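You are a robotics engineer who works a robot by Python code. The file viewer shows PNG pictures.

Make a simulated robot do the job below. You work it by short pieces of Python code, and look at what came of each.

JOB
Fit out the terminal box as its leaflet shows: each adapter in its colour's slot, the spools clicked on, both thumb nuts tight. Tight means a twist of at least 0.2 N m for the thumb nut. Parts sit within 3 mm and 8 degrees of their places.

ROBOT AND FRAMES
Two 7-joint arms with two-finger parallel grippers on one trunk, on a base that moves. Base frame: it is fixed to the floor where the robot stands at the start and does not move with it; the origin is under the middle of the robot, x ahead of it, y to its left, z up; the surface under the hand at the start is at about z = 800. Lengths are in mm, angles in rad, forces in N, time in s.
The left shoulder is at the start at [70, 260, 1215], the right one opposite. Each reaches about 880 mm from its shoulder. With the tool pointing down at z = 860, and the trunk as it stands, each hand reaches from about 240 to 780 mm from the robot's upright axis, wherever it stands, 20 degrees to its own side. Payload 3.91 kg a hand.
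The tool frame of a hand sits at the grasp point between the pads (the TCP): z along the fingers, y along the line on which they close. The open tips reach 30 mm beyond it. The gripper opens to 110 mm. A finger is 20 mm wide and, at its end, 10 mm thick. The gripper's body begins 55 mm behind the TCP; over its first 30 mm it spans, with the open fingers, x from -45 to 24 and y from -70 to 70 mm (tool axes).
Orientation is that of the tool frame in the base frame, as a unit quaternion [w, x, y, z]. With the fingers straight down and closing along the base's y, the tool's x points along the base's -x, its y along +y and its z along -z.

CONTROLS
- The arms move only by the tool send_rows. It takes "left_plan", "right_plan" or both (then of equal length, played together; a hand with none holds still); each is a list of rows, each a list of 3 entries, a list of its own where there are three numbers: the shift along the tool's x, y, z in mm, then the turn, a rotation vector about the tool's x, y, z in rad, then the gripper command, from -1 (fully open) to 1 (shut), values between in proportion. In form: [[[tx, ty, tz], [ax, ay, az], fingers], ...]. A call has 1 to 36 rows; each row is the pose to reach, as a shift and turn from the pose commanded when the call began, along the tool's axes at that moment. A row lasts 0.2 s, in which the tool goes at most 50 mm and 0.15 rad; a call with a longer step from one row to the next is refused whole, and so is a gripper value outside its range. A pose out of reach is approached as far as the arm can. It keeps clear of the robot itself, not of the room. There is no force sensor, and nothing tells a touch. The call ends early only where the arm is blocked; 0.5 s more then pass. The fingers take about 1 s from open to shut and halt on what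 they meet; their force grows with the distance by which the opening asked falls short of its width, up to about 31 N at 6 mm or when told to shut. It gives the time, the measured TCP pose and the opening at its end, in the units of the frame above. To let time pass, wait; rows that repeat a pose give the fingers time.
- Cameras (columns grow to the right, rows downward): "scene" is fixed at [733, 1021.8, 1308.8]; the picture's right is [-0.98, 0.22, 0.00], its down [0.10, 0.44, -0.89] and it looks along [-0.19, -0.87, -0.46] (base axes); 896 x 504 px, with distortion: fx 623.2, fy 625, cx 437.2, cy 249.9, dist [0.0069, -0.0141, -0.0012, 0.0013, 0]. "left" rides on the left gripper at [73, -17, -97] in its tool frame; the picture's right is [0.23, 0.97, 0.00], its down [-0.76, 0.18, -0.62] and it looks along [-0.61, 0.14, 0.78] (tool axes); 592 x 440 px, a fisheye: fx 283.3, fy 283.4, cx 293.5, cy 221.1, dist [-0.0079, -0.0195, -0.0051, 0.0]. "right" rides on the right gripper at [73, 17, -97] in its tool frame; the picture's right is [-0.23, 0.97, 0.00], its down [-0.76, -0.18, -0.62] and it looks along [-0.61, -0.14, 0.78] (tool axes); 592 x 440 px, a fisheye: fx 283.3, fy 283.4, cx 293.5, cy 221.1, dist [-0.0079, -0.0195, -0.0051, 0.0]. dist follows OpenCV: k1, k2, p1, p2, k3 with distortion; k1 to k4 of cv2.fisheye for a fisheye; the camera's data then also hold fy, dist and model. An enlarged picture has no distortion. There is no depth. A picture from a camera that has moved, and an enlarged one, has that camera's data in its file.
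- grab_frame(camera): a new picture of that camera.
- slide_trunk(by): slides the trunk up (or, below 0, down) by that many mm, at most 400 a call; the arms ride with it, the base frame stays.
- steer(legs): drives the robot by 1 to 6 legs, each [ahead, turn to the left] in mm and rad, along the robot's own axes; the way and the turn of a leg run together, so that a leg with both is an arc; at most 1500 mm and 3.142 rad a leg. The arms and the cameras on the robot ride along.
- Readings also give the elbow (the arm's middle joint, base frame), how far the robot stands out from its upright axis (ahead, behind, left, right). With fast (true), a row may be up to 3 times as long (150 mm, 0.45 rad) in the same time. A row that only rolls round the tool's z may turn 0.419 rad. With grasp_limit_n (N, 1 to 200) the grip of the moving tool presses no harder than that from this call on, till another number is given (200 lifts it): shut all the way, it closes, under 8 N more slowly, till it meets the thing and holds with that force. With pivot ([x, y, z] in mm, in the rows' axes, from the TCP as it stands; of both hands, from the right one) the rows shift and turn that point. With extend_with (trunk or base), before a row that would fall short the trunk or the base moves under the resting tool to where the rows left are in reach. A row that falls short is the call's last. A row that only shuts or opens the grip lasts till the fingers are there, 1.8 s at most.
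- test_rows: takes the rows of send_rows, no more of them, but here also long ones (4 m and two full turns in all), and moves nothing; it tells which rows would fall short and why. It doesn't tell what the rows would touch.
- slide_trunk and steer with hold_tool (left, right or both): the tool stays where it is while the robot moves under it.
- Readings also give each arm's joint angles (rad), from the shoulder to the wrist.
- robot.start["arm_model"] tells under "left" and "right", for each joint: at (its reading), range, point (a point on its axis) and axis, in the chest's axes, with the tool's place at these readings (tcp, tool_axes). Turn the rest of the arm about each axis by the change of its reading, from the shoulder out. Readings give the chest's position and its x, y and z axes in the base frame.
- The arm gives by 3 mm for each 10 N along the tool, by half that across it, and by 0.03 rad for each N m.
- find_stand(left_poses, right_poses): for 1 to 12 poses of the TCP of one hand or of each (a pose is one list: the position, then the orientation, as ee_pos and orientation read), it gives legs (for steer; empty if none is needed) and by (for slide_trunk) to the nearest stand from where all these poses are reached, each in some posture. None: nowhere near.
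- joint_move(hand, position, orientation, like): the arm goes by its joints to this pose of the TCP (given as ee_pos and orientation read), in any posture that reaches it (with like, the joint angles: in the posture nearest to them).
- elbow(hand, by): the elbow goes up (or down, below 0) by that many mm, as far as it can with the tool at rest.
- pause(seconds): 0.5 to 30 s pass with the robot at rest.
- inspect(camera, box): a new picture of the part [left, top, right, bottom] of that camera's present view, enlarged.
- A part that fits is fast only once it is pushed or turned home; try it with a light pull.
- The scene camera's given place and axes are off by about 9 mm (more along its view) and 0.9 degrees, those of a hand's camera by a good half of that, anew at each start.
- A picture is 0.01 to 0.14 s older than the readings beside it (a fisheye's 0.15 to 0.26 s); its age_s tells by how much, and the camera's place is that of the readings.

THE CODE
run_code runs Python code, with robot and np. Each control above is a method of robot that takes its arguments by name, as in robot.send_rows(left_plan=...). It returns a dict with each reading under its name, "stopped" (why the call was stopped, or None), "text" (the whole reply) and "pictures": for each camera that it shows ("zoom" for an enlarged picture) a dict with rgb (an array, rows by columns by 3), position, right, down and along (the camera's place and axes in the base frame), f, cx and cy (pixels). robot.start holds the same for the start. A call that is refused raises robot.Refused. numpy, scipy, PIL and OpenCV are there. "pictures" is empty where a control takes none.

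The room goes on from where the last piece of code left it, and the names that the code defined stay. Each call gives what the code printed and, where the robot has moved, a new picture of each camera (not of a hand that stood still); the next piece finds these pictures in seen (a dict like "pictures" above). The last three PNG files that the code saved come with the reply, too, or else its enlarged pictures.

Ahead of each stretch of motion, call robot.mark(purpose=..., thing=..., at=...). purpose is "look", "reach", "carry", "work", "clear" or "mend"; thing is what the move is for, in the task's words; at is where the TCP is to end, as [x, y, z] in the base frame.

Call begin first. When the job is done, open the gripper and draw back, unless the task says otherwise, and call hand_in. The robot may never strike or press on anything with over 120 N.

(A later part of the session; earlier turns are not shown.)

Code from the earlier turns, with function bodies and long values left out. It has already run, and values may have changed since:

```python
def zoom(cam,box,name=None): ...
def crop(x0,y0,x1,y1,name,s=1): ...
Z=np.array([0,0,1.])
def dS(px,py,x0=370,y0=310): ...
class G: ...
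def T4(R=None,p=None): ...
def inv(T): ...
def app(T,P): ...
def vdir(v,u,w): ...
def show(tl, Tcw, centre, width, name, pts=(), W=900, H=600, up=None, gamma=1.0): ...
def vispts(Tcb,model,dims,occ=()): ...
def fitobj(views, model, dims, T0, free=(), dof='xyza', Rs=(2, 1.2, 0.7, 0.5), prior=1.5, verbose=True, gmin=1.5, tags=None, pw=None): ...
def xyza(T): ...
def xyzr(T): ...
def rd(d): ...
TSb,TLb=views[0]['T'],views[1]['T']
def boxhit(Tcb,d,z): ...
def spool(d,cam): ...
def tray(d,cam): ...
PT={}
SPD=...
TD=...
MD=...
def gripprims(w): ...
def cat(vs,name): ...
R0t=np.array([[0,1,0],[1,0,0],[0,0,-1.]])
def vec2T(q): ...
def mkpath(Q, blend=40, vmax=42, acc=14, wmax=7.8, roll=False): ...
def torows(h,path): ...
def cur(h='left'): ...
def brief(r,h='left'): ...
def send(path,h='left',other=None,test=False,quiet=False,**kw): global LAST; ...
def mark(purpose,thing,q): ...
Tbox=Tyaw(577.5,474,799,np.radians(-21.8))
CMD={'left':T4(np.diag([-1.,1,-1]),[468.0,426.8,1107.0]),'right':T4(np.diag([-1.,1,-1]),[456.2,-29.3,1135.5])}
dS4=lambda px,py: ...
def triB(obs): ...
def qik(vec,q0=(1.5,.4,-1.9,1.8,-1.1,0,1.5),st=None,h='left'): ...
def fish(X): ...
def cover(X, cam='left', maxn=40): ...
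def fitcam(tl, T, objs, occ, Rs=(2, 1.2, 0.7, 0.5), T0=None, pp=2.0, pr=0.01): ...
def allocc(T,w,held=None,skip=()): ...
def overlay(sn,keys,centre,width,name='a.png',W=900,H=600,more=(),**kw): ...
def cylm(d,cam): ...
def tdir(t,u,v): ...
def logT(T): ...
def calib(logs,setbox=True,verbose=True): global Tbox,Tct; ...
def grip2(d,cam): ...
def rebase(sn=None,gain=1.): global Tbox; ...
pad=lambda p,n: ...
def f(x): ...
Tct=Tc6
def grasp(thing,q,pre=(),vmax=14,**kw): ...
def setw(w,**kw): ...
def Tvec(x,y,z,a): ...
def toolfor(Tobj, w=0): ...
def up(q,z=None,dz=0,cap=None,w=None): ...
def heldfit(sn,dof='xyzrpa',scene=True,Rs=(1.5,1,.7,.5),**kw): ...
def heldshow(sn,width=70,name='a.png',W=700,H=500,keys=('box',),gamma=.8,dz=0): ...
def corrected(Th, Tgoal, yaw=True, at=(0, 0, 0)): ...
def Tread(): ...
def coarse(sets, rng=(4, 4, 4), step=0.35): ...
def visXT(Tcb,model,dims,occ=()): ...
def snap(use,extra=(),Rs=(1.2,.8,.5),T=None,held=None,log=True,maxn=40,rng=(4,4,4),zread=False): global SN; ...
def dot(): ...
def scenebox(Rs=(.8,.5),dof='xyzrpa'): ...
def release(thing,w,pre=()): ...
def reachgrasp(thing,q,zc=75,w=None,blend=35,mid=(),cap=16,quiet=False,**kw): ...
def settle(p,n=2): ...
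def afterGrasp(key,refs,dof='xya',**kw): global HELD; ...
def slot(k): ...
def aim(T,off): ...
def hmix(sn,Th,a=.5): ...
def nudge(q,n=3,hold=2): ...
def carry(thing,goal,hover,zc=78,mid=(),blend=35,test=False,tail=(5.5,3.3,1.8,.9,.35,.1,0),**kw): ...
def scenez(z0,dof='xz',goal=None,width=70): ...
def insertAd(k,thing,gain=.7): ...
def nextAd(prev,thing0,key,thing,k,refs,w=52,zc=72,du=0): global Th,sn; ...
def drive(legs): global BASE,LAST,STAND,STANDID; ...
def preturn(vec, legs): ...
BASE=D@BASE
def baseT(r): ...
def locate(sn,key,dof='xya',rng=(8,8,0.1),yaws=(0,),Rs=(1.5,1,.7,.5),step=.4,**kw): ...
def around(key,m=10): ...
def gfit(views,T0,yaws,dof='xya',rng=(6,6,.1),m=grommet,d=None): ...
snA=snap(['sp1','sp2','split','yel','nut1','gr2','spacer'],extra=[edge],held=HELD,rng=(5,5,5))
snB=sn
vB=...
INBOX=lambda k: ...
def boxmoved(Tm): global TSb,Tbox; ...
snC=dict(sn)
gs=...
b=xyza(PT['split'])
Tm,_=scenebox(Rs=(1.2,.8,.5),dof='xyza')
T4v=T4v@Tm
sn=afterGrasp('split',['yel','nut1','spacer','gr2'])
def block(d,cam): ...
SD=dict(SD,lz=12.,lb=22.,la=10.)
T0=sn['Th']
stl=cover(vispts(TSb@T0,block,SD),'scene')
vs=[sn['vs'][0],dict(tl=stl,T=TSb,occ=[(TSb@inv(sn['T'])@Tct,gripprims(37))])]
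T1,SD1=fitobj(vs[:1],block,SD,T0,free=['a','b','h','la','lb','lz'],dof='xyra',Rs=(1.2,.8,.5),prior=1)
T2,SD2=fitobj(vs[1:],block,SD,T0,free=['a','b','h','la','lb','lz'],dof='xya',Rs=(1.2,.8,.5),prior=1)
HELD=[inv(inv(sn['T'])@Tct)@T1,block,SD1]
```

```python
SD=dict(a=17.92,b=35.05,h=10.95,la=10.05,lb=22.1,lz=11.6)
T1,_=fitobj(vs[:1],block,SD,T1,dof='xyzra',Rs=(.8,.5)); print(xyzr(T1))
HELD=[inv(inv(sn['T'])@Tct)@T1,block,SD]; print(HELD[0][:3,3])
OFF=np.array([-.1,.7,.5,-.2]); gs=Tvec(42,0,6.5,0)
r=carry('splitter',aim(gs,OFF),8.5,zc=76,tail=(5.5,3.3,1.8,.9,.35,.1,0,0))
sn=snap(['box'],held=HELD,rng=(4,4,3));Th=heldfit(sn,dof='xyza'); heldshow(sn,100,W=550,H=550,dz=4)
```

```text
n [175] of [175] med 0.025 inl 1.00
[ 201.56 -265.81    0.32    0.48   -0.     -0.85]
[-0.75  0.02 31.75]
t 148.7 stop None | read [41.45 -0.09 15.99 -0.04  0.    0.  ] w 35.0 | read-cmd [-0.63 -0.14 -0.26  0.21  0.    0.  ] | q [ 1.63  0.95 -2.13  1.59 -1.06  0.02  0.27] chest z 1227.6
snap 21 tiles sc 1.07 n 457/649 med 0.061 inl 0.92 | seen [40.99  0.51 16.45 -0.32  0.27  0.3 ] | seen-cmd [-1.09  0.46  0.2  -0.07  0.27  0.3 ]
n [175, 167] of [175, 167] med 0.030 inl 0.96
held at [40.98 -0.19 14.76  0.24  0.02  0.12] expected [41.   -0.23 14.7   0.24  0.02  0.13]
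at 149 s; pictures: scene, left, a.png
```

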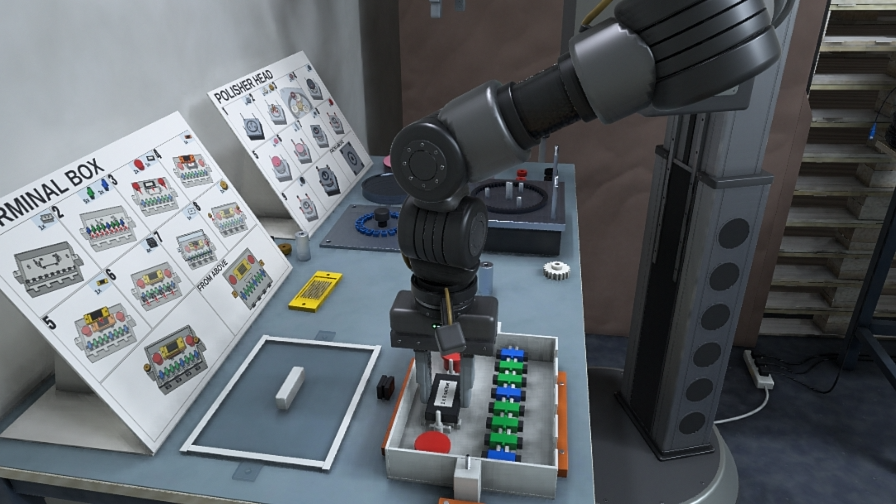

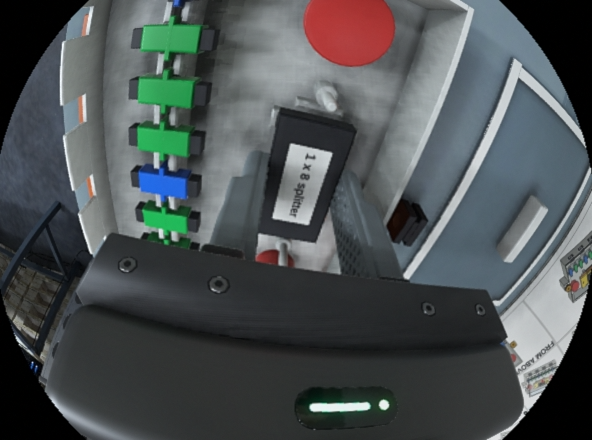

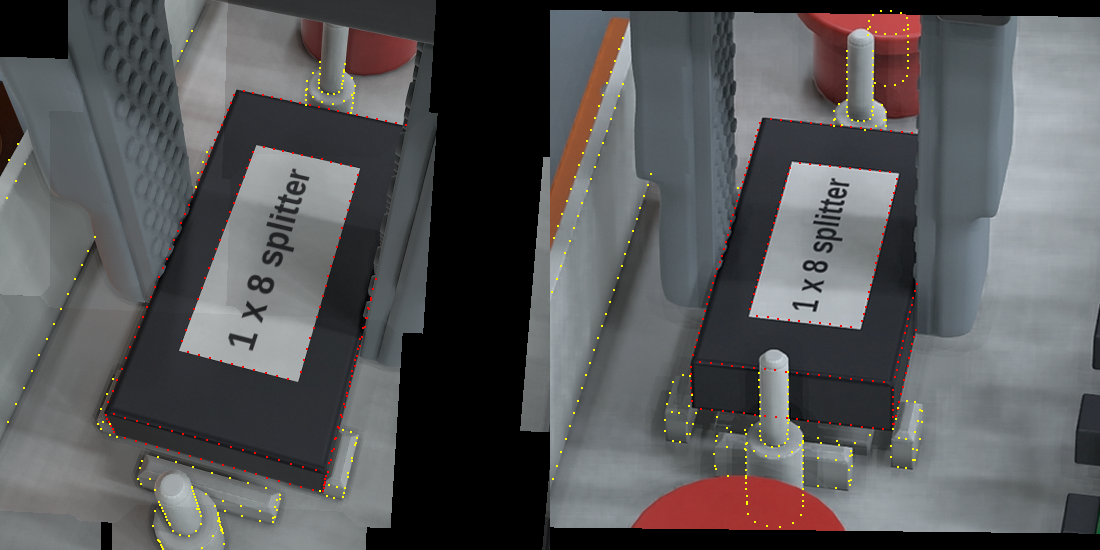

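```python
q=cur(); q[0]+=.8; q[1]+=.15; q[2]-=2.2; q[3]-=.1
r=nudge(q,2,3)
sn=snap(['box'],held=HELD,rng=(2,2,2));Th=heldfit(sn,dof='xyza'); dot()
```

```text
t 149.8 stop None | read [42.53 -0.11 14.19 -0.04  0.    0.  ] w 35.0 | read-cmd [-0.35 -0.3   0.14  0.31  0.    0.  ] | q [ 1.63  0.95 -2.13  1.58 -1.05  0.03  0.27] chest z 1227.6
snap 21 tiles sc 0.92 n 453/638 med 0.070 inl 0.93 | seen [42.1   1.07 14.82 -0.3   0.28  0.29] | seen-cmd [-0.78  0.87  0.77  0.04  0.28  0.29]
n [175, 163] of [175, 163] med 0.050 inl 0.92
held at [42.13  0.42 13.15  0.25  0.01  0.14] expected [42.11  0.33 13.07  0.25  0.01  0.14]
at 150 s; pictures: scene, z.png
```

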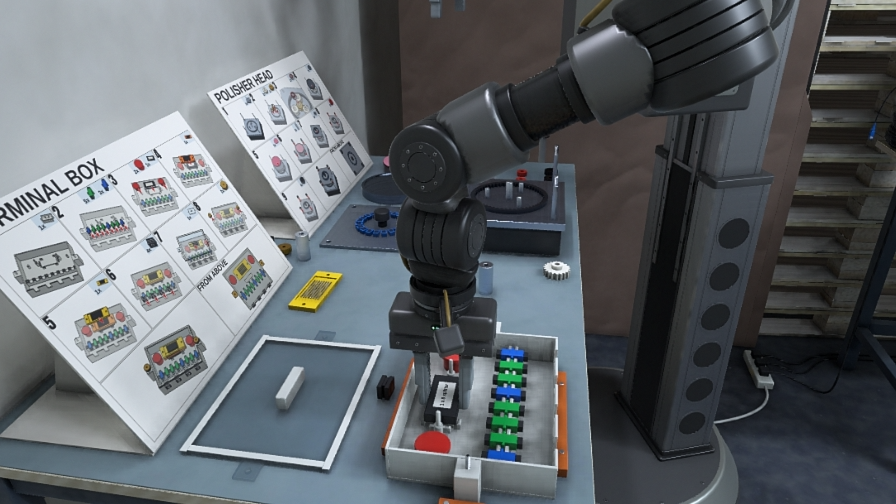

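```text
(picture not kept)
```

```python
q=cur(); q[0]-=.25; q[1]-=.2; z0=q[2]-(13.1-6.5)
mark('carry','splitter',up(q,z0))
send(np.array([up(q,z0+z) for z in (6.1,5.2,4,2.6,1.2,0,-1,-1.3)]))
T=scenez(2,goal=gs,width=90)
```

```text
t 151.5 stop None | read [44.15  0.32  8.09 -0.2   0.25 -0.03] w 35.0 | read-cmd [ 1.52  0.33  1.94  0.15  0.25 -0.03] | q [ 1.61  0.94 -2.13  1.57 -1.04  0.02  0.26] chest z 1229.1
n [148] of [148] med 0.024 inl 0.95
scene: part at [42.44  0.    7.37  0.  ] goal [42.   0.   6.5  0. ]
at 152 s; pictures: scene, left, a.png
```

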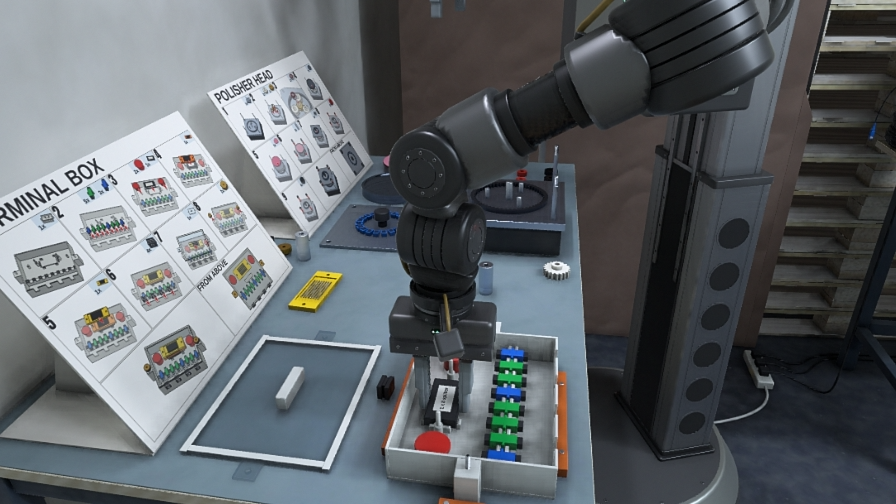

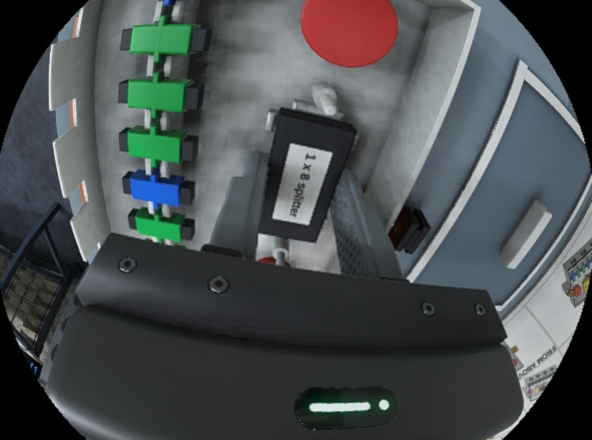

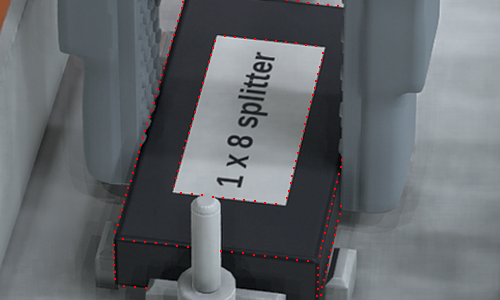

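```python
release('splitter',46); PT['in_split']=Tvec(42,0,7,0);MD['in_split']=(block,SD)
MD['or']=MD['yel']=(tray,TD)
legs=[[0,float(np.radians(-44))]]
b=xyza(PT['or']); tgt=[b[0],b[1]+1,185,b[3],0,0,58]; pv=preturn(tgt,legs); print(pv)
c=cur(); mid=c+(pv-c)*.45; mid[2]=185
p=mkpath([c,up(c,75),mid,pv],[35,100]); t=send(p,test=True)
if 'every row' in t['text']:
    mark('reach','orange tray',up(tgt,2)); send(p)
    r=drive(legs)
    sn=snap([],extra=[around('or')]); T1=locate(sn,'or','xyza',yaws=(-1.5,0,1.5)); PT['or']=T1; sn['occ']=[]
    overlay(sn,['or'],T1[:3,3],170,'a.png',600,500)
```

```text
[ 131.01 -474.2   185.      0.09    0.      0.     58.  ]
17 rows; every row is in reach
t 156.4 stop None | read [ 131.91 -475.14  182.79    0.05    0.25   -0.04] w 57.7 | read-cmd [ 0.9  -0.94 -2.21 -0.04  0.25 -0.04] | q [ 1.96 -0.05 -1.85  1.91 -1.17  0.27  1.59] chest z 1224.9
base [117.2   -2.8    0.   -43.94] [119.4, 2.4, -0.767] [117.2, -2.8, 1225.0] None
t 159.2 stop None | read [ 117.36 -780.81  184.29  -43.56    0.25    0.06] w 57.7 | read-cmd [ 1.57  1.33 -0.71 -0.02  0.25  0.06] | q [ 1.96 -0.05 -1.85  1.91 -1.17  0.27  1.59] chest z 1225.0
n [367] of [375] med 0.094 inl 0.72
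or sc 1.44 [ 112.81 -784.67    1.7     0.      0.    -44.13] was [ 114.56 -782.14   -0.19  -43.91]
at 159 s; pictures: scene, right, left, a.png
```

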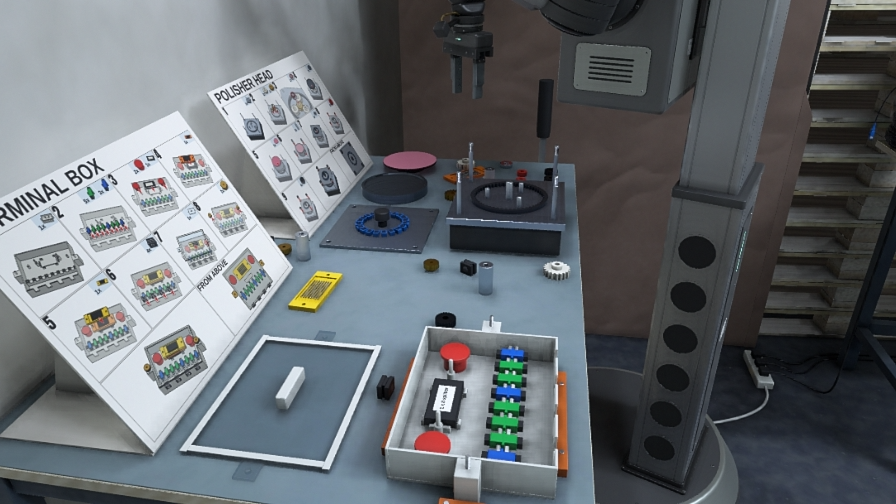

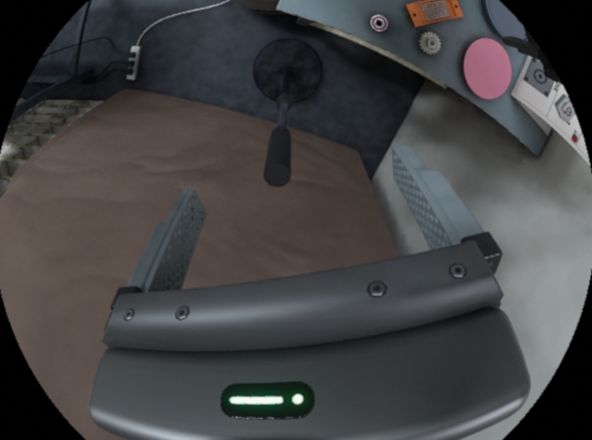

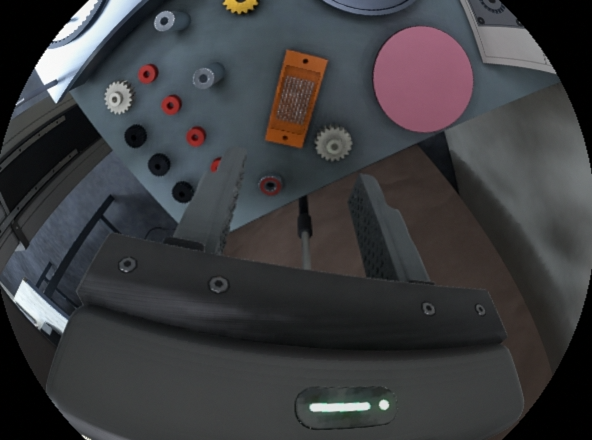

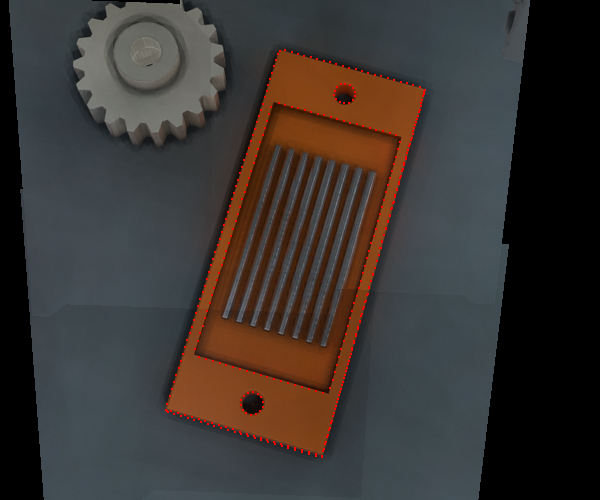

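```python
b=xyza(PT['or']); q=[b[0],b[1],2.8,b[3],0,0,56]
p=mkpath([cur(),up(q,50),up(q,14),q+[10]],[20,.1]);last=p[-1].copy();last[6]=0
mark('reach','orange tray',q); send(np.r_[p,[p[-1]],[last]])
lib19=r'''
def inhand(H0,m,d,rng=(3,3,3),dof='xyzra',free=(),width=140,dz=4,name='a.png',W=600,H=600,Rs=(1.2,.8,.5),sn=None):
    global HELD
    sn=sn or snap([],held=(H0,m,d));vh=[dict(tl=sn['tl'],T=Tct,occ=[(Tct,gripprims(sn['w']+1.5))])]
    X,Tn=visXT(Tct@H0,m,d,vh[0]['occ']);sh=coarse([(sn['tl'],X,Tn,Tct[:3,:3])],rng,.25)
    H1,d1=fitobj(vh,m,d,T4(p=sh)@H0,dof=dof,free=free,Rs=Rs,prior=1);print('in tool',H1[:3,3],'as upright',xyzr(T4(R0t)@H1)[3:],rd(d1) if free else '')
    HELD=[H1,m,d1]
    if name: show(sn['tl'],Tct,app(H1,[0,0,dz]),width,name,[vispts(Tct@H1,m,d1,vh[0]['occ'])],W,H,up=[0,0,-1],gamma=.8)
    return sn
'''
open('lib.py','a').write(lib19); exec(lib19)
PT.pop('or')
sn=inhand(T4(R0t.T,[0,0,32]),tray,TD,free=['a','b','h','la','lb','hr'])
```

```text
t 162.4 stop None | read [ 113.69 -781.08    2.69  -44.14    0.02    0.11] w 43.0 | read-cmd [ 0.87  3.59 -0.11 -0.02  0.02  0.11] | q [ 1.6  -0.14 -2.11  1.72 -1.03 -0.04  1.47] chest z 1225.3
n [270] of [274] med 0.026 inl 0.99
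in tool [ 0.01 -0.05 32.37] as upright [ 0.12  0.   -0.  ] {'a': 21.97, 'b': 54.17, 'h': 7.17, 'la': 19.02, 'lb': 38.17, 'hv': 46.03, 'hr': 3.0}
at 162 s; pictures: scene, left, a.png
```

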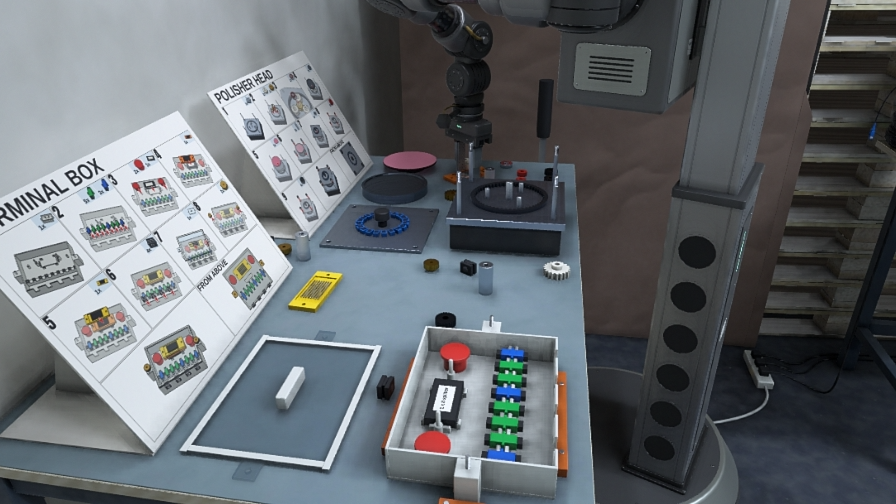

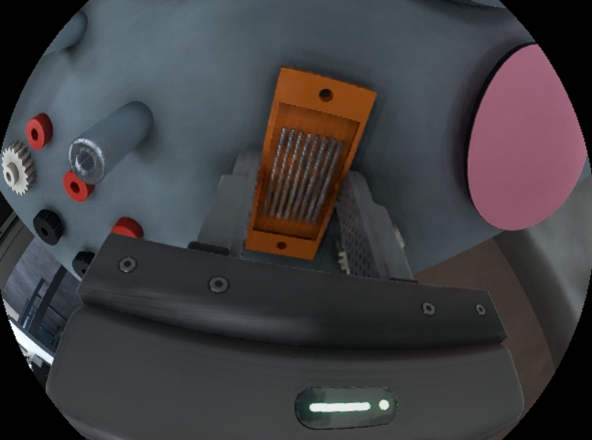

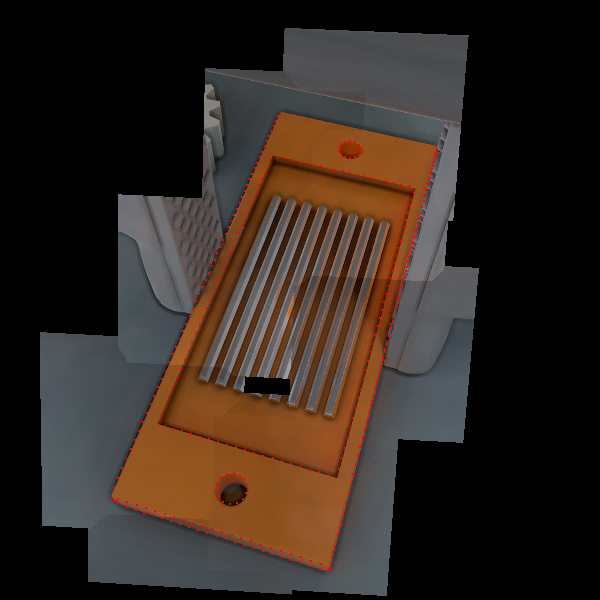

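```python
TD=dict(HELD[2])
vA=show(snA['tl'],snA['T'],[440,-390,30],260,None,[],1000,800,up=[1,0,0],gamma=.8)
hA=lambda u,v,z: boxhit(snA['T'],vdir(vA,u,v),z)
print('pol base',hA(547,131,2),hA(546,400,2),hA(546,722,2),'front',hA(549,728,2),hA(775,748,2))
print('term corner',hA(90,757,2),hA(40,756,2),'wall',hA(215,78,0),hA(545,136,0))
print('nut2',hA(349,607,13.5),'spacer2',hA(302,746,47.4))
def leaf(d,cam):
    g=G('leaf',cam,6.)
    for k,s in (('t',1),('p',-1)):
        u,v,a,t=d[k+'u'],d[k+'v'],np.radians(d[k+'a']/10),np.radians(d[k+'t']/10)
        e=np.array([np.cos(a),np.sin(a),0]);n=np.array([-np.sin(a),np.cos(a),0])*s;w=e*np.sin(t)+Z*np.cos(t);o=np.array([u,v,2.])
        g.tag=k;g.line(o,o+w*300);g.line(o,o+n*(200 if k=='t' else 150));g.line(o+w*d['L'],o+w*d['L']+n*100)
        if k=='p': g.line(o+e*10,o+e*185)
    return g
LF=dict(tu=351,tv=-301,ta=0,tt=300,pu=364,pv=-412,pa=-10,pt=300,L=303)
SL=[zoom('scene',[x,y,x+149,y+84]) for x,y in ((150,80),(190,140),(230,200),(200,40))]
vs=[dict(tl=snA['tl'],T=snA['T']),dict(tl=snC['tl'],T=snC['T']),dict(tl=SL,T=TSb)]
o=[show(v['tl'],v['T'],c,w,None,[vispts(v['T'],leaf,LF)],500,650,up=up_) for v,c,w,up_ in zip(vs,([400,-360,60],[400,-360,90],[430,-360,130]),(260,260,300),([1,0,0],Z,Z))]
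cat(o,'a.png')
```

```text
pol base [ 555.02 -413.8     2.  ] [ 456.85 -411.78    2.  ] [ 364.16 -410.2     2.  ] front [ 362.69 -410.98    2.  ] [ 361.33 -474.24    2.  ]
term corner [ 349.16 -300.17    2.  ] [ 348.77 -289.29    2.  ] wall [ 553.54 -308.26    0.  ] [ 554.52 -413.75    0.  ]
nut2 [ 386.27 -356.15   13.5 ] spacer2 [ 344.8  -342.68   47.4 ]
at 162 s; pictures: a.png
```

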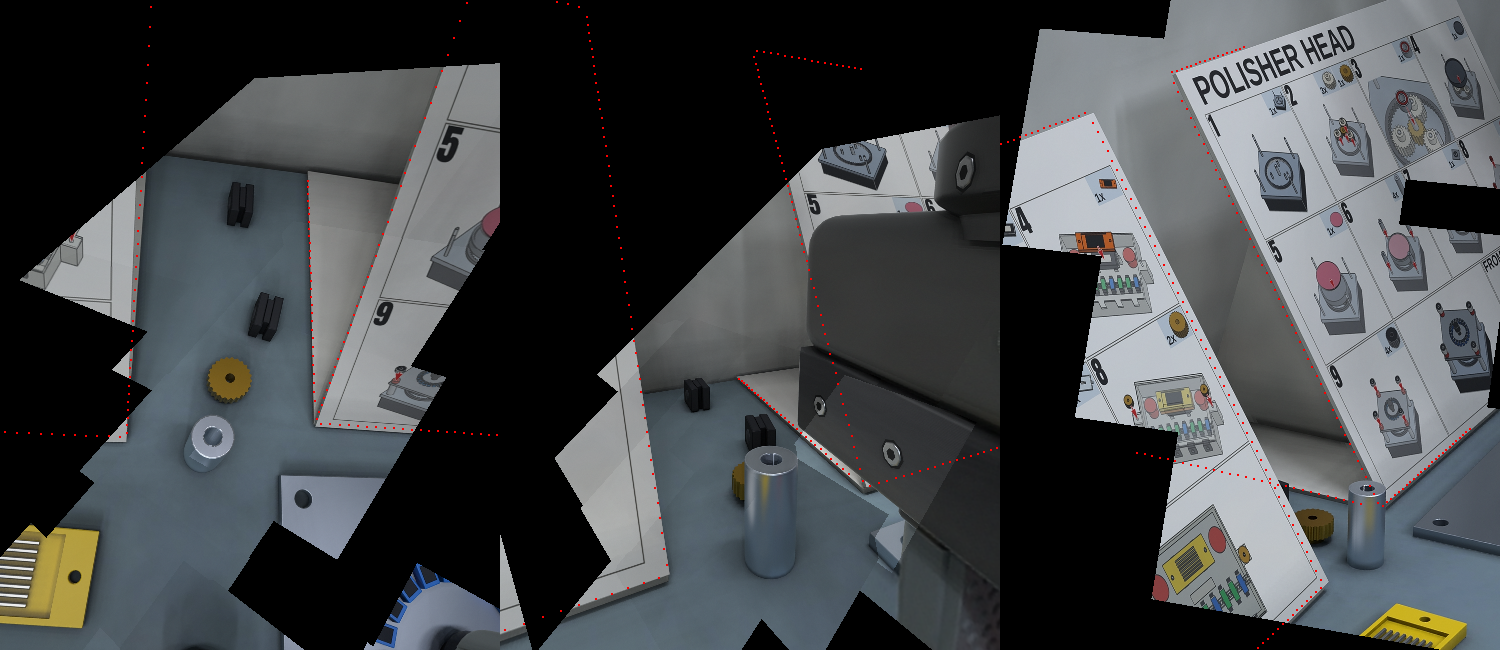

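```python
hS=lambda u,v,z: boxhit(TSb,dS(u,v,0,380),z)
print('term front-left',hS(916,437,3),hS(912,457,0),'plate back-left',hS(0,345,3),'plate back edge',hS(0,318,3),hS(330,62,3),'wall',hS(0,237,0),hS(285,0,0))
print('term front-right',boxhit(TSb,dS(196,316,260,215),3),boxhit(TSb,dS(0,570,260,215),3), 'pol front-left',boxhit(TSb,dS(295,135,260,215),3),boxhit(TSb,dS(418,0,260,215),3))
# rectified hand: housing ends in snB
TSt=TSb@inv(snB['T'])@Tct
def hitx(Tc,d,x):
    Ti=inv(Tc);w=Ti[:3,:3]@d;return Ti[:3,3]+w*(x-Ti[0,3])/w[0]
for nm,(u,v,x) in dict(bl=(187,575,23),br=(826,570,23),ml=(184,480,23),mr=(829,475,23),ul=(177,350,19),ur=(835,350,19),ringl=(301,150,0),ringr=(708,150,0),r2l=(319,260,0),r2r=(688,255,0),top=(250,325,22),topback=(250,250,-22),seam=(300,474,24),bot=(300,584,24),ringtop=(520,175,35),ringbot=(520,250,35)).items(): print(nm,hitx(TSt,vdir(vB,u,v),x))
TStA=TSb@inv(snA['T'])@Tct
vAh=show(snA['stl'],TStA,[10,0,-100],230,None,[],800,1000,up=[0,0,-1],gamma=.7)
tri2=lambda a,b: triB([(TStA,vdir(vAh,*a)),(TSt,vdir(vB,*b))])
print('cam cube centre',tri2((185,478),(647,385)),'corner',tri2((428,697),(826,580)))
crop(0,380,200,504,'a.png',.6)
```

```text
term front-left [343.77 117.11   3.  ] [344.1  119.04   0.  ] plate back-left [528.52 122.12   3.  ] plate back edge [534.17 115.83   3.  ] [524.64  39.7    3.  ] wall [555.4   93.48   0.  ] [552.25  19.82   0.  ]
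term front-right [ 349.8  -304.48    3.  ] [ 348.89 -171.67    3.  ] pol front-left [ 363.1  -419.78    3.  ] [ 358.56 -523.92    3.  ]
bl [ 23.    54.65 -56.88]
br [ 23.   -55.98 -56.62]
ml [ 23.    54.51 -74.6 ]
mr [ 23.   -55.81 -74.42]
ul [ 19.    55.14 -96.73]
ur [ 19.   -56.49 -95.74]
ringl [   0.     34.16 -126.11]
ringr [   0.    -35.76 -125.61]
r2l [   0.     31.5  -106.27]
r2r [   0.    -32.73 -106.67]
top [  22.     42.5  -102.16]
topback [ -22.     44.72 -101.02]
seam [ 24.    34.68 -75.92]
bot [ 24.    35.16 -55.41]
ringtop [  35.     -2.33 -131.9 ]
ringbot [  35.     -2.36 -119.25]
cam cube centre (array([  81.22,  -19.87, -113.78]), array([-0.33, -0.13,  0.12, -0.03,  0.74,  0.06])) corner (array([ 23.73, -55.9 , -55.48]), array([-0.18, -0.09,  0.07, -0.03,  0.36,  0.04]))
at 162 s; pictures: a.png
```

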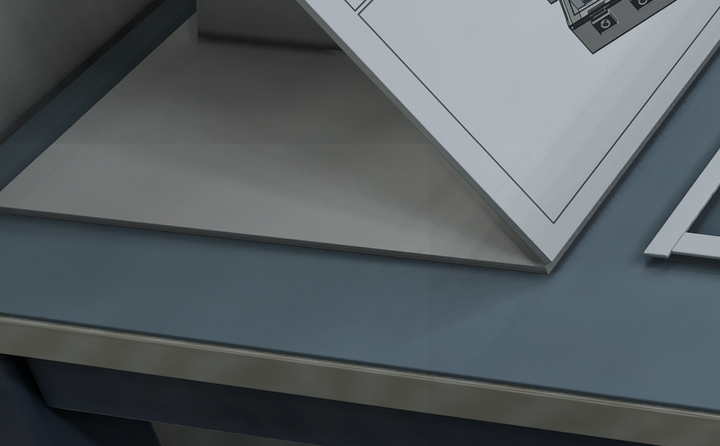

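```python
tests3=dict(gr4=[514,-363,4,89,-10,0],gr4h=[514,-358,200,89,-10,0],gr3=[433,-380,8,78,-35,0],nut2=[386,-356,3,0,0,0],n4=[-83.5,-75,24,0,0,0],n4h=[-83.5,-75,70,0,0,0],n3h=[-83.5,-25,70,0,0,0],n2t=[-83.5,25,70,0,-10,0],n1t=[-83.5,75,70,0,-35,0],n4t=[-83.5,-75,70,0,-35,0],gr2=[57,-333,2,57,0,0],nutR=[0,-122,50,0,0,0],nutL=[0,122,50,0,0,0],nut1=[119,-336,3,0,0,0])
for hd in (0,-15,-25,-35):
    st=(118,-1,np.radians(hd),1220);print(hd)
    for k,v in tests3.items():
        q,err,mg,el,p=qik(v,st=st); print('  %-6s'%k,p.round(0),'err %.0f'%err,q,'mg %.2f'%mg)
```

```text
0
  gr4    [ 803.  -47. -386.] err 360 [ 1.4  -0.4  -2.57  0.03 -0.05  1.14  3.08] mg 0.00
  gr4h   [ 805.  -42. -190.] err 310 [ 1.66 -0.4  -2.57  0.03 -0.04  1.39  3.1 ] mg 0.00
  gr3    [ 711.  -26. -387.] err 0 [ 1.15 -0.   -1.26  0.82 -0.78 -0.49  1.37] mg 0.40
  nut2   [ 691.    4. -386.] err 336 [ 1.4  -0.4  -2.57  0.14 -0.12  1.25  1.46] mg 0.00
  n4     [ 354.  435. -365.] err 0 [ 1.44  1.25 -1.82  2.16 -1.28 -0.24  0.51] mg 0.19
  n4h    [ 354.  435. -319.] err 0 [ 1.66  1.26 -1.92  2.24 -1.35 -0.14  0.58] mg 0.12
  n3h    [ 372.  482. -319.] err 0 [ 1.63  1.32 -1.86  2.07 -1.36 -0.1   0.36] mg 0.10
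  n2t    [ 392.  533. -320.] err 0 [ 1.6   1.35 -1.83  1.73 -1.35  0.15  0.01] mg 0.12
  n1t    [ 415.  591. -325.] err 0 [ 1.67  0.99 -2.45  0.88 -1.33  1.07 -0.64] mg 0.11
  n4t    [ 360.  451. -325.] err 0 [ 1.44  1.33 -1.75  1.74 -1.25  0.53  0.03] mg 0.21
  gr2    [ 392.  144. -387.] err 0 [ 1.53  0.32 -2.03  2.09 -1.17 -0.26  2.35] mg 0.29
  nutR   [ 415.  361. -339.] err 0 [ 1.63  0.97 -1.97  2.11 -1.25 -0.14  0.74] mg 0.21
  nutL   [ 503.  589. -339.] err 0 [ 1.58  1.07 -1.89  1.22 -1.27  0.11 -0.21] mg 0.19
  nut1   [ 449.  119. -386.] err 0 [ 1.54  0.27 -1.99  1.85 -1.16 -0.15  1.2 ] mg 0.30
-15
  gr4    [ 788.  162. -386.] err 323 [ 1.41 -0.18 -2.57  0.08 -0.13  1.11  3.01] mg 0.00
  gr4h   [ 788.  167. -190.] err 265 [ 1.73 -0.14 -2.57  0.28 -0.33  1.27  2.84] mg 0.00
  gr3    [ 694.  159. -387.] err 0 [ 1.1   0.43 -1.28  1.28 -0.84 -0.61  1.69] mg 0.62
  nut2   [ 666.  182. -386.] err 0 [ 1.46  0.04 -2.    0.59 -1.22  0.29  0.51] mg 0.24
  n4     [ 230.  512. -365.] err 0 [ 0.48  1.69 -1.09  2.29 -1.03 -0.3   0.44] mg 0.23
  n4h    [ 230.  512. -319.] err 0 [ 0.15  1.84 -0.74  2.37 -0.96 -0.2   0.5 ] mg 0.15
  n3h    [ 235.  562. -319.] err 0 [ 0.26  1.88 -0.89  2.21 -0.9  -0.09  0.32] mg 0.31
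  n2t    [ 241.  617. -320.] err 0 [ 0.29  1.88 -0.96  1.9  -0.86  0.26  0.06] mg 0.61
  n1t    [ 247.  678. -325.] err 36 [ 1.68  1.44 -2.28  0.93 -1.47  0.84 -0.81] mg 0.00
  n4t    [ 231.  529. -325.] err 0 [ 0.42  1.79 -1.1   1.89 -0.84  0.61  0.06] mg 0.62
  gr2    [ 342.  241. -387.] err 0 [ 1.5   0.61 -2.06  2.33 -1.21 -0.4   2.55] mg 0.19
  nutR   [ 308.  456. -339.] err 0 [ 1.42  1.41 -1.73  2.3  -1.35 -0.22  0.76] mg 0.11
  nutL   [ 334.  699. -339.] err 0 [ 1.15  1.53 -1.4   1.4  -1.32  0.03 -0.23] mg 0.15
  nut1   [ 403.  231. -386.] err 0 [ 1.51  0.59 -2.    2.12 -1.19 -0.27  1.38] mg 0.27
-25
  gr4    [ 747.  297. -386.] err 55 [ 1.42  0.05 -2.57  0.29 -0.67  0.8   2.46] mg 0.00
  gr4h   [ 747.  302. -190.] err 0 [ 1.8   0.11 -2.47  0.5  -1.09  0.78  2.19] mg 0.10
  gr3    [ 656.  277. -387.] err 0 [ 1.06  0.7  -1.29  1.51 -0.85 -0.65  1.84] mg 0.62
  nut2   [ 624.  295. -386.] err 0 [ 1.49  0.43 -1.91  1.06 -1.2   0.11  0.73] mg 0.26
  n4     [ 137.  544. -365.] err 0 [ 0.39  1.93 -1.44  2.31 -0.54 -0.31  0.3 ] mg 0.20
  n4h    [ 137.  544. -319.] err 0 [ 0.45  2.05 -1.37  2.38 -0.64 -0.23  0.34] mg 0.13
  n3h    [ 134.  594. -319.] err 0 [ 0.53  2.07 -1.44  2.23 -0.64 -0.09  0.21] mg 0.29
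  n2t    [ 130.  649. -320.] err 0 [ 0.55  2.05 -1.49  1.91 -0.62  0.31  0.02] mg 0.52
  n1t    [ 126.  711. -325.] err 0 [ 0.22  1.8  -1.38  1.24 -0.68  1.13 -0.29] mg 0.76
  n4t    [ 136.  561. -325.] err 0 [ 0.5   1.98 -1.55  1.91 -0.49  0.67  0.05] mg 0.59
  gr2    [ 295.  296. -387.] err 0 [ 1.45  0.81 -2.08  2.47 -1.24 -0.51  2.66] mg 0.05
  nutR   [ 224.  503. -339.] err 0 [ 0.31  1.75 -0.89  2.37 -1.03 -0.27  0.69] mg 0.14
  nutL   [ 207.  746. -339.] err 0 [ 0.4   1.84 -1.18  1.54 -0.81  0.27 -0.06] mg 0.65
  nut1   [ 357.  297. -386.] err 0 [ 1.48  0.82 -1.99  2.27 -1.22 -0.36  1.47] mg 0.24
-35
  gr4    [ 685.  422. -386.] err 0 [ 1.38  0.49 -1.68  0.62 -1.16 -0.    1.95] mg 0.31
  gr4h   [ 683.  427. -190.] err 0 [ 1.85  0.54 -2.06  0.9  -1.3   0.3   2.17] mg 0.17
  gr3    [ 598.  387. -387.] err 0 [ 0.97  0.96 -1.25  1.69 -0.82 -0.67  1.95] mg 0.65
  nut2   [ 564.  399. -386.] err 0 [ 1.48  0.74 -1.88  1.34 -1.2   0.02  0.85] mg 0.27
  n4     [  41.  560. -365.] err 0 [ 0.2   2.01 -1.79  2.28  0.01 -0.28  0.14] mg 0.23
  n4h    [  41.  560. -319.] err 0 [ 0.41  2.18 -1.8   2.35 -0.23 -0.21  0.15] mg 0.16
  n3h    [  29.  608. -319.] err 0 [ 0.5   2.21 -1.83  2.19 -0.28 -0.05  0.09] mg 0.32
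  n2t    [  15.  662. -320.] err 0 [ 0.71  2.19 -1.88  1.87 -0.46  0.36 -0.05] mg 0.37
  n1t    [   1.  722. -325.] err 0 [ 0.83  1.9  -2.12  1.17 -0.61  1.2  -0.35] mg 0.45
  n4t    [  36.  576. -325.] err 0 [ 0.68  2.1  -1.97  1.88 -0.33  0.73 -0.01] mg 0.46
  gr2    [ 239.  343. -387.] err 44 [ 1.37  1.02 -2.09  2.51 -1.26 -0.63  2.72] mg 0.00
  nutR   [ 133.  534. -339.] err 0 [ 0.41  1.99 -1.41  2.39 -0.58 -0.3   0.51] mg 0.13
  nutL   [  74.  771. -339.] err 0 [ 0.62  1.99 -1.71  1.55 -0.53  0.36 -0.02] mg 0.58
  nut1   [ 300.  355. -386.] err 0 [ 1.39  1.06 -1.96  2.4  -1.25 -0.45  1.53] mg 0.11
at 162 s; pictures: none, as the robot has not moved
```

```python
legs=[[0,float(-np.arctan2(BASE[1,0],BASE[0,0]))]]
tgt=[80,-200,180,0,0,0,0]; pv=preturn(tgt,legs); print(pv)
c=cur(); p=mkpath([c,up(c,180),pv],[80]); t=send(p,test=True)
if 'every row' in t['text']:
    mark('carry','orange tray',[42,0,23,0,0,0]); send(p); r=drive(legs)
    sn=snap(['box','yel','gr2','nut1','spacer'],held=HELD,rng=(7,7,4)); dot()
```

```text
[ 270.66 -548.79  180.    -43.94    0.      0.      0.  ]
14 rows; every row is in reach
t 165.6 stop None | read [ 273.68 -545.8   181.29  -44.14    0.02    0.11] w 43.0 | read-cmd [ 3.02  2.99  1.29 -0.2   0.02  0.11] | q [ 2.02  0.64 -2.06  2.09 -1.22  0.21  1.02] chest z 1225.0
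base [119.4   -1.1    0.    -0.33] [117.4, 1.4, -0.006] [119.4, -1.1, 1225.3] None
t 168.2 stop None | read [  83.96 -199.49  180.99   -0.45    0.      0.  ] w 43.0 | read-cmd [ 0.14  0.09  0.99 -0.12  0.    0.  ] | q [ 2.02  0.64 -2.06  2.09 -1.22  0.21  1.02] chest z 1225.3
snap 12 tiles sc 1.10 n 623/1554 med 0.041 inl 0.87 | seen [  83.31 -198.25  182.69   -0.52    0.21    0.37] | seen-cmd [-0.51  1.33  2.69 -0.19  0.21  0.37]
at 168 s; pictures: scene, right, left, z.png
```

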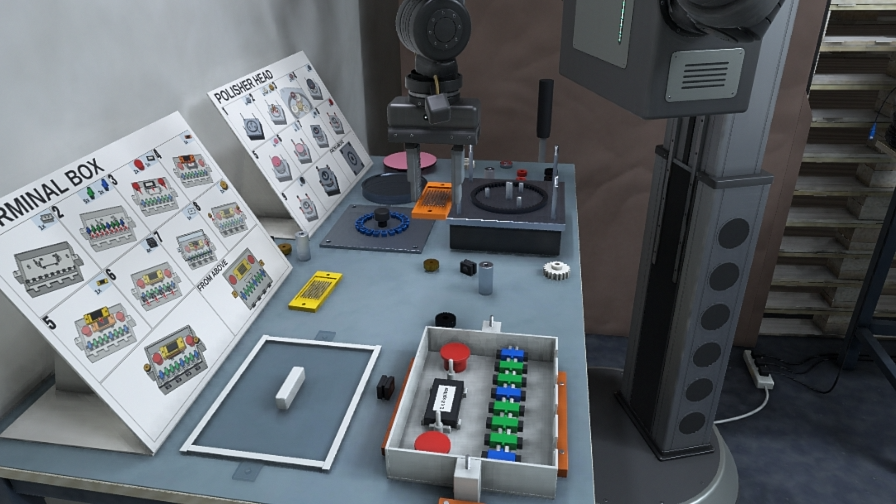

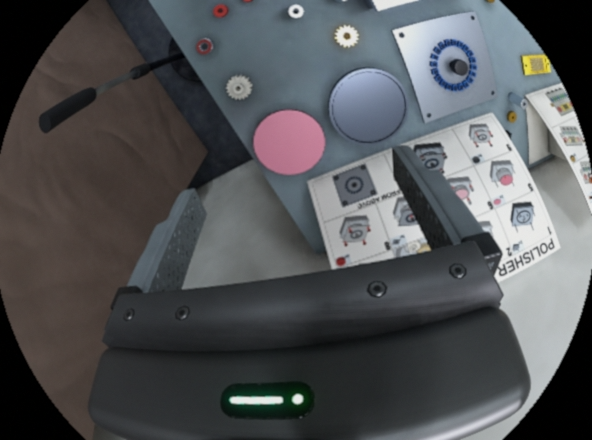

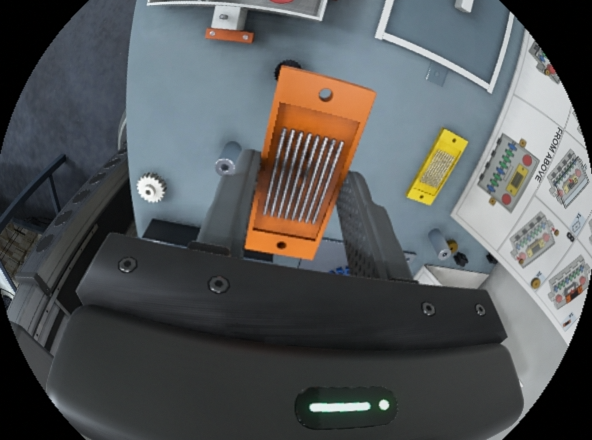

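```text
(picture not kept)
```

```python
OFF=np.array([-.7,1.0,.9,-.15]); gs=Tvec(42,0,21.7,0)
q=toolfor(aim(gs,OFF)); c=cur(); hover=21.6
p=mkpath([c,up(q,100),up(q,dz=hover+7)],45); p=np.r_[p,[up(q,dz=hover+t) for t in (5.5,3.3,1.8,.9,.35,.1,0,0)]]
mark('carry','orange tray',q); send(p)
sn=snap(['box'],held=HELD,rng=(4,4,3));Th=heldfit(sn,dof='xyzra'); heldshow(sn,130,W=550,H=600,dz=4)
```

```text
t 172.3 stop None | read [43.47  0.72 45.49 -0.2   0.22  0.12] w 43.0 | read-cmd [ 0.72  1.73  0.72 -0.35  0.22  0.12] | q [ 1.71  0.96 -2.14  1.63 -1.12  0.05  0.29] chest z 1228.9
snap 18 tiles sc 0.99 n 410/568 med 0.061 inl 0.92 | seen [43.54  0.41 45.71 -0.27  0.31  0.4 ] | seen-cmd [ 0.79  1.42  0.93 -0.42  0.31  0.4 ]
n [187, 281] of [279, 283] med 0.063 inl 0.84
held at [42.64  0.45 43.81  0.2   0.4  -0.27] expected [43.47  0.43 43.33  0.43  0.4  -0.27]
at 172 s; pictures: scene, left, a.png
```

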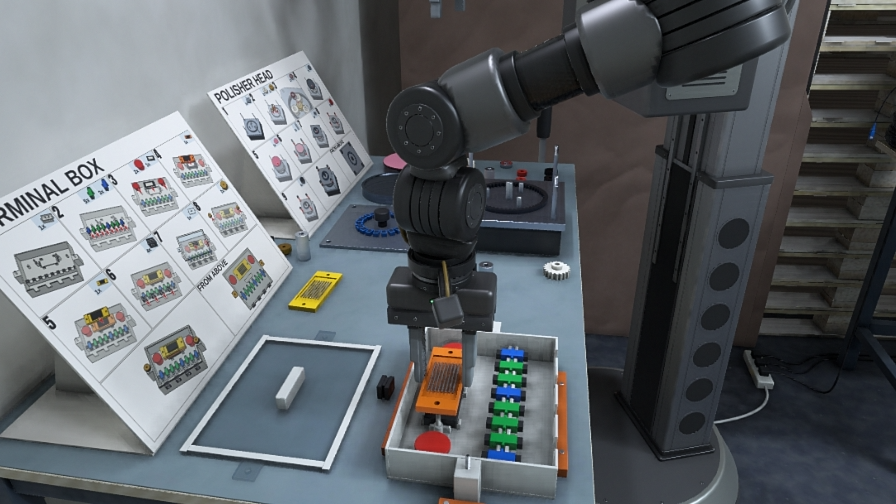

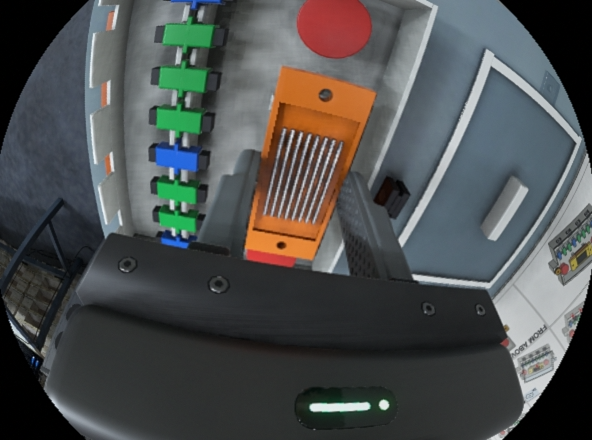

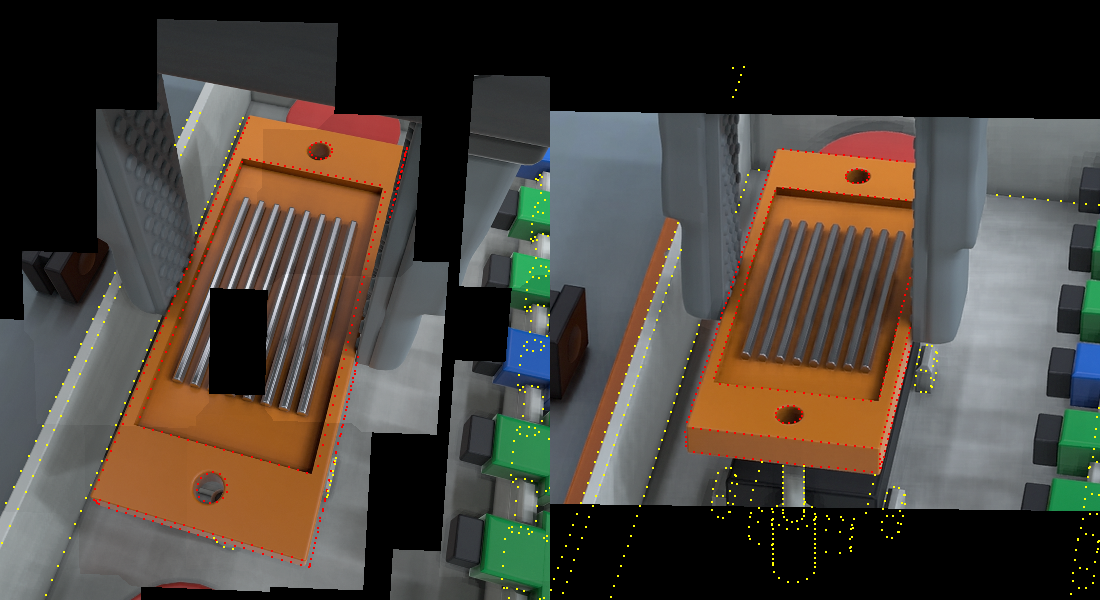

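```python
q=cur(); q[0]-=.3; q[1]-=.45; q[2]-=2.3; q[3]+=.27
r=nudge(q,2,3)
sn=snap(['box'],held=HELD,rng=(2.5,2.5,2.5));Th=heldfit(sn,dof='xyzra'); dot()
```

```text
t 173.7 stop None | read [43.09  0.52 42.49  0.37  0.29  0.22] w 43.0 | read-cmd [ 0.64  1.98  0.02 -0.05  0.29  0.22] | q [ 1.7   0.96 -2.14  1.63 -1.11  0.05  0.3 ] chest z 1228.9
snap 19 tiles sc 0.67 n 419/573 med 0.059 inl 0.91 | seen [41.91 -0.65 44.04 -0.26  0.32  0.39] | seen-cmd [-0.54  0.81  1.56 -0.68  0.32  0.39]
n [280, 268] of [284, 276] med 0.068 inl 0.92
held at [41.97 -0.76 41.26  0.18  0.39 -0.09] expected [41.85 -0.62 41.66  0.44  0.39 -0.26]
at 174 s; pictures: scene, z.png
```

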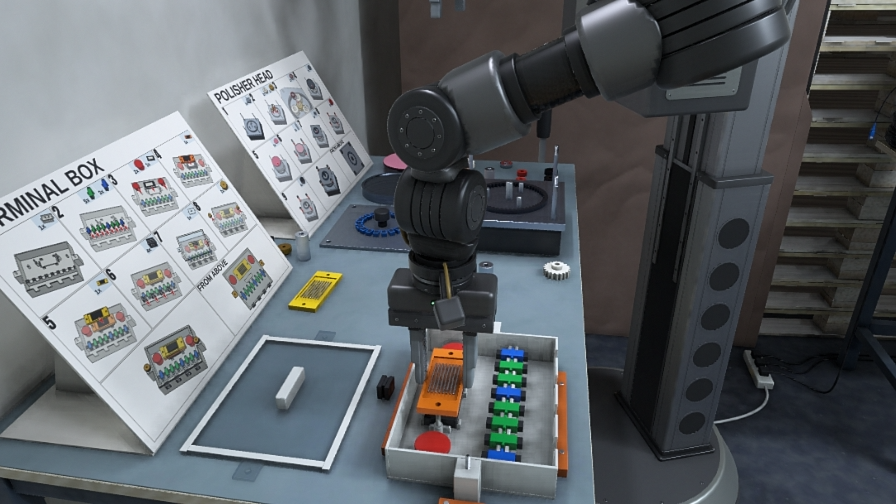

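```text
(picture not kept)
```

```python
q=cur(); q[1]+=.6; q[3]+=.15; z0=q[2]-(41.4-21.7)
mark('carry','orange tray',up(q,z0))
r=send(np.array([up(q,dz=-z) for z in (.2,.6,1.5,2.8,4.5,6.3,7.5)]))
T=scenez(12.5,goal=gs,width=100)
if T[2,3]<35.5:
    r=send(np.array([up(q,z0+z) for z in (10,7,4,1.7,0,-1,-1.3)])); T=scenez(1,goal=gs,width=100)
```

```text
t 175.3 stop None | read [42.9   0.68 36.29  0.37  0.13  0.19] w 43.0 | read-cmd [ 0.45  1.54  1.32 -0.2   0.13  0.19] | q [ 1.69  0.96 -2.14  1.62 -1.1   0.04  0.29] chest z 1228.9
n [276] of [284] med 0.114 inl 0.87
scene: part at [42.1   0.   33.84  0.  ] goal [42.   0.  21.7  0. ]
t 176.8 stop None | read [43.65  0.97 23.39  0.37  0.13  0.19] w 43.0 | read-cmd [ 1.2   1.83  1.92 -0.2   0.13  0.19] | q [ 1.65  0.95 -2.14  1.6  -1.07  0.03  0.28] chest z 1229.0
n [261] of [262] med 0.107 inl 0.87
scene: part at [41.78  0.   20.72  0.  ] goal [42.   0.  21.7  0. ]
at 177 s; pictures: scene, left, a.png
```

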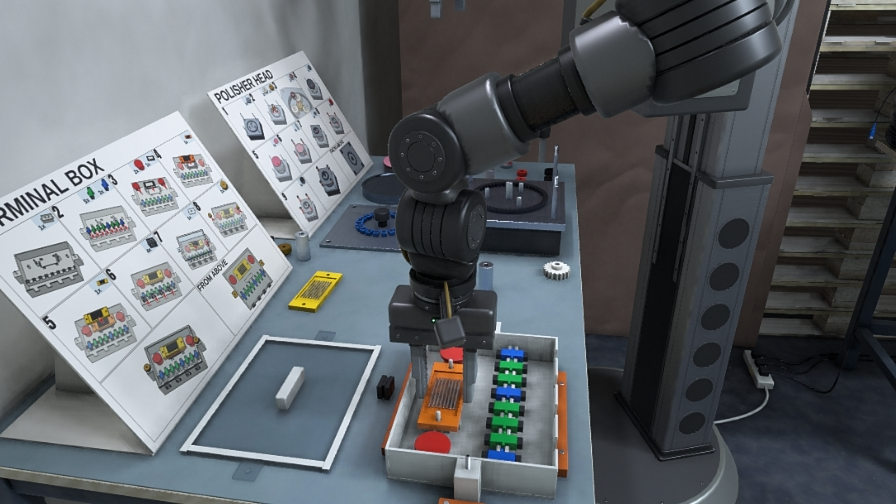

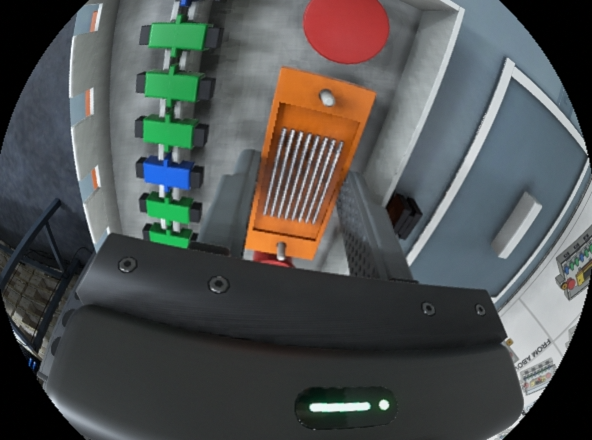

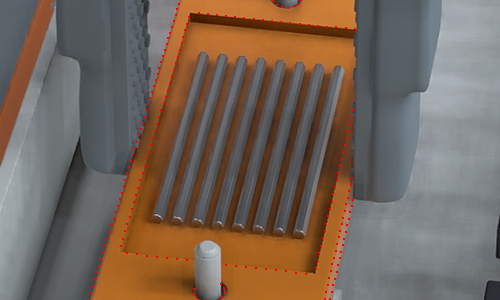

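```python
release('orange tray',51); PT['in_or']=Tvec(42,0,20.8,0);MD['in_or']=MD['yel']=(tray,TD)
b=xyza(PT['yel'])
r=reachgrasp('yellow tray',[b[0],b[1]-.7,2.2,b[3],0,0,56],zc=62)
PT.pop('yel')
sn=inhand(T4(R0t.T,[0,0,32]),tray,TD,name='b.png',W=400,H=400)
if abs(sn['w']-43)<1:
    OFF=np.array([-.45,.9,1.0,-.5]); gs=Tvec(42,0,28,0)
    r=carry('yellow tray',aim(gs,OFF),14.5,zc=68,tail=(5.5,3.3,1.8,.9,.35,.1,0,0,0))
    sn=snap(['box'],held=HELD,rng=(4,4,3));Th=heldfit(sn,dof='xyzra')
```

```text
t 181.9 stop None | read [ 284.1  -237.81    3.09   -4.58   -0.06   -0.1 ] w 43.0 | read-cmd [ 0.32 -1.23  0.89 -0.19 -0.06 -0.1 ] | q [ 1.5   0.1  -2.05  0.9  -1.13  0.23  0.43] chest z 1229.4
n [284] of [288] med 0.038 inl 1.00
in tool [ 0.48 -0.02 33.69] as upright [0.12 0.   0.31] 
t 186.4 stop None | read [43.01  0.13 46.79 -0.2  -0.06 -0.09] w 43.0 | read-cmd [ 0.53  1.51  1.6  -0.39 -0.06 -0.09] | q [ 1.64  0.99 -2.03  1.62 -1.17  0.02  0.26] chest z 1232.4
snap 18 tiles sc 0.80 n 426/581 med 0.056 inl 0.91 | seen [41.99 -0.38 47.22 -0.39  0.14  0.16] | seen-cmd [-0.48  1.    2.03 -0.58  0.14  0.16]
n [288, 272] of [292, 277] med 0.060 inl 0.95
held at [42.01  0.07 43.13  0.05  0.16 -0.09] expected [41.96  0.11 43.53  0.26  0.16 -0.08]
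at 186 s; pictures: scene, left, b.png
```

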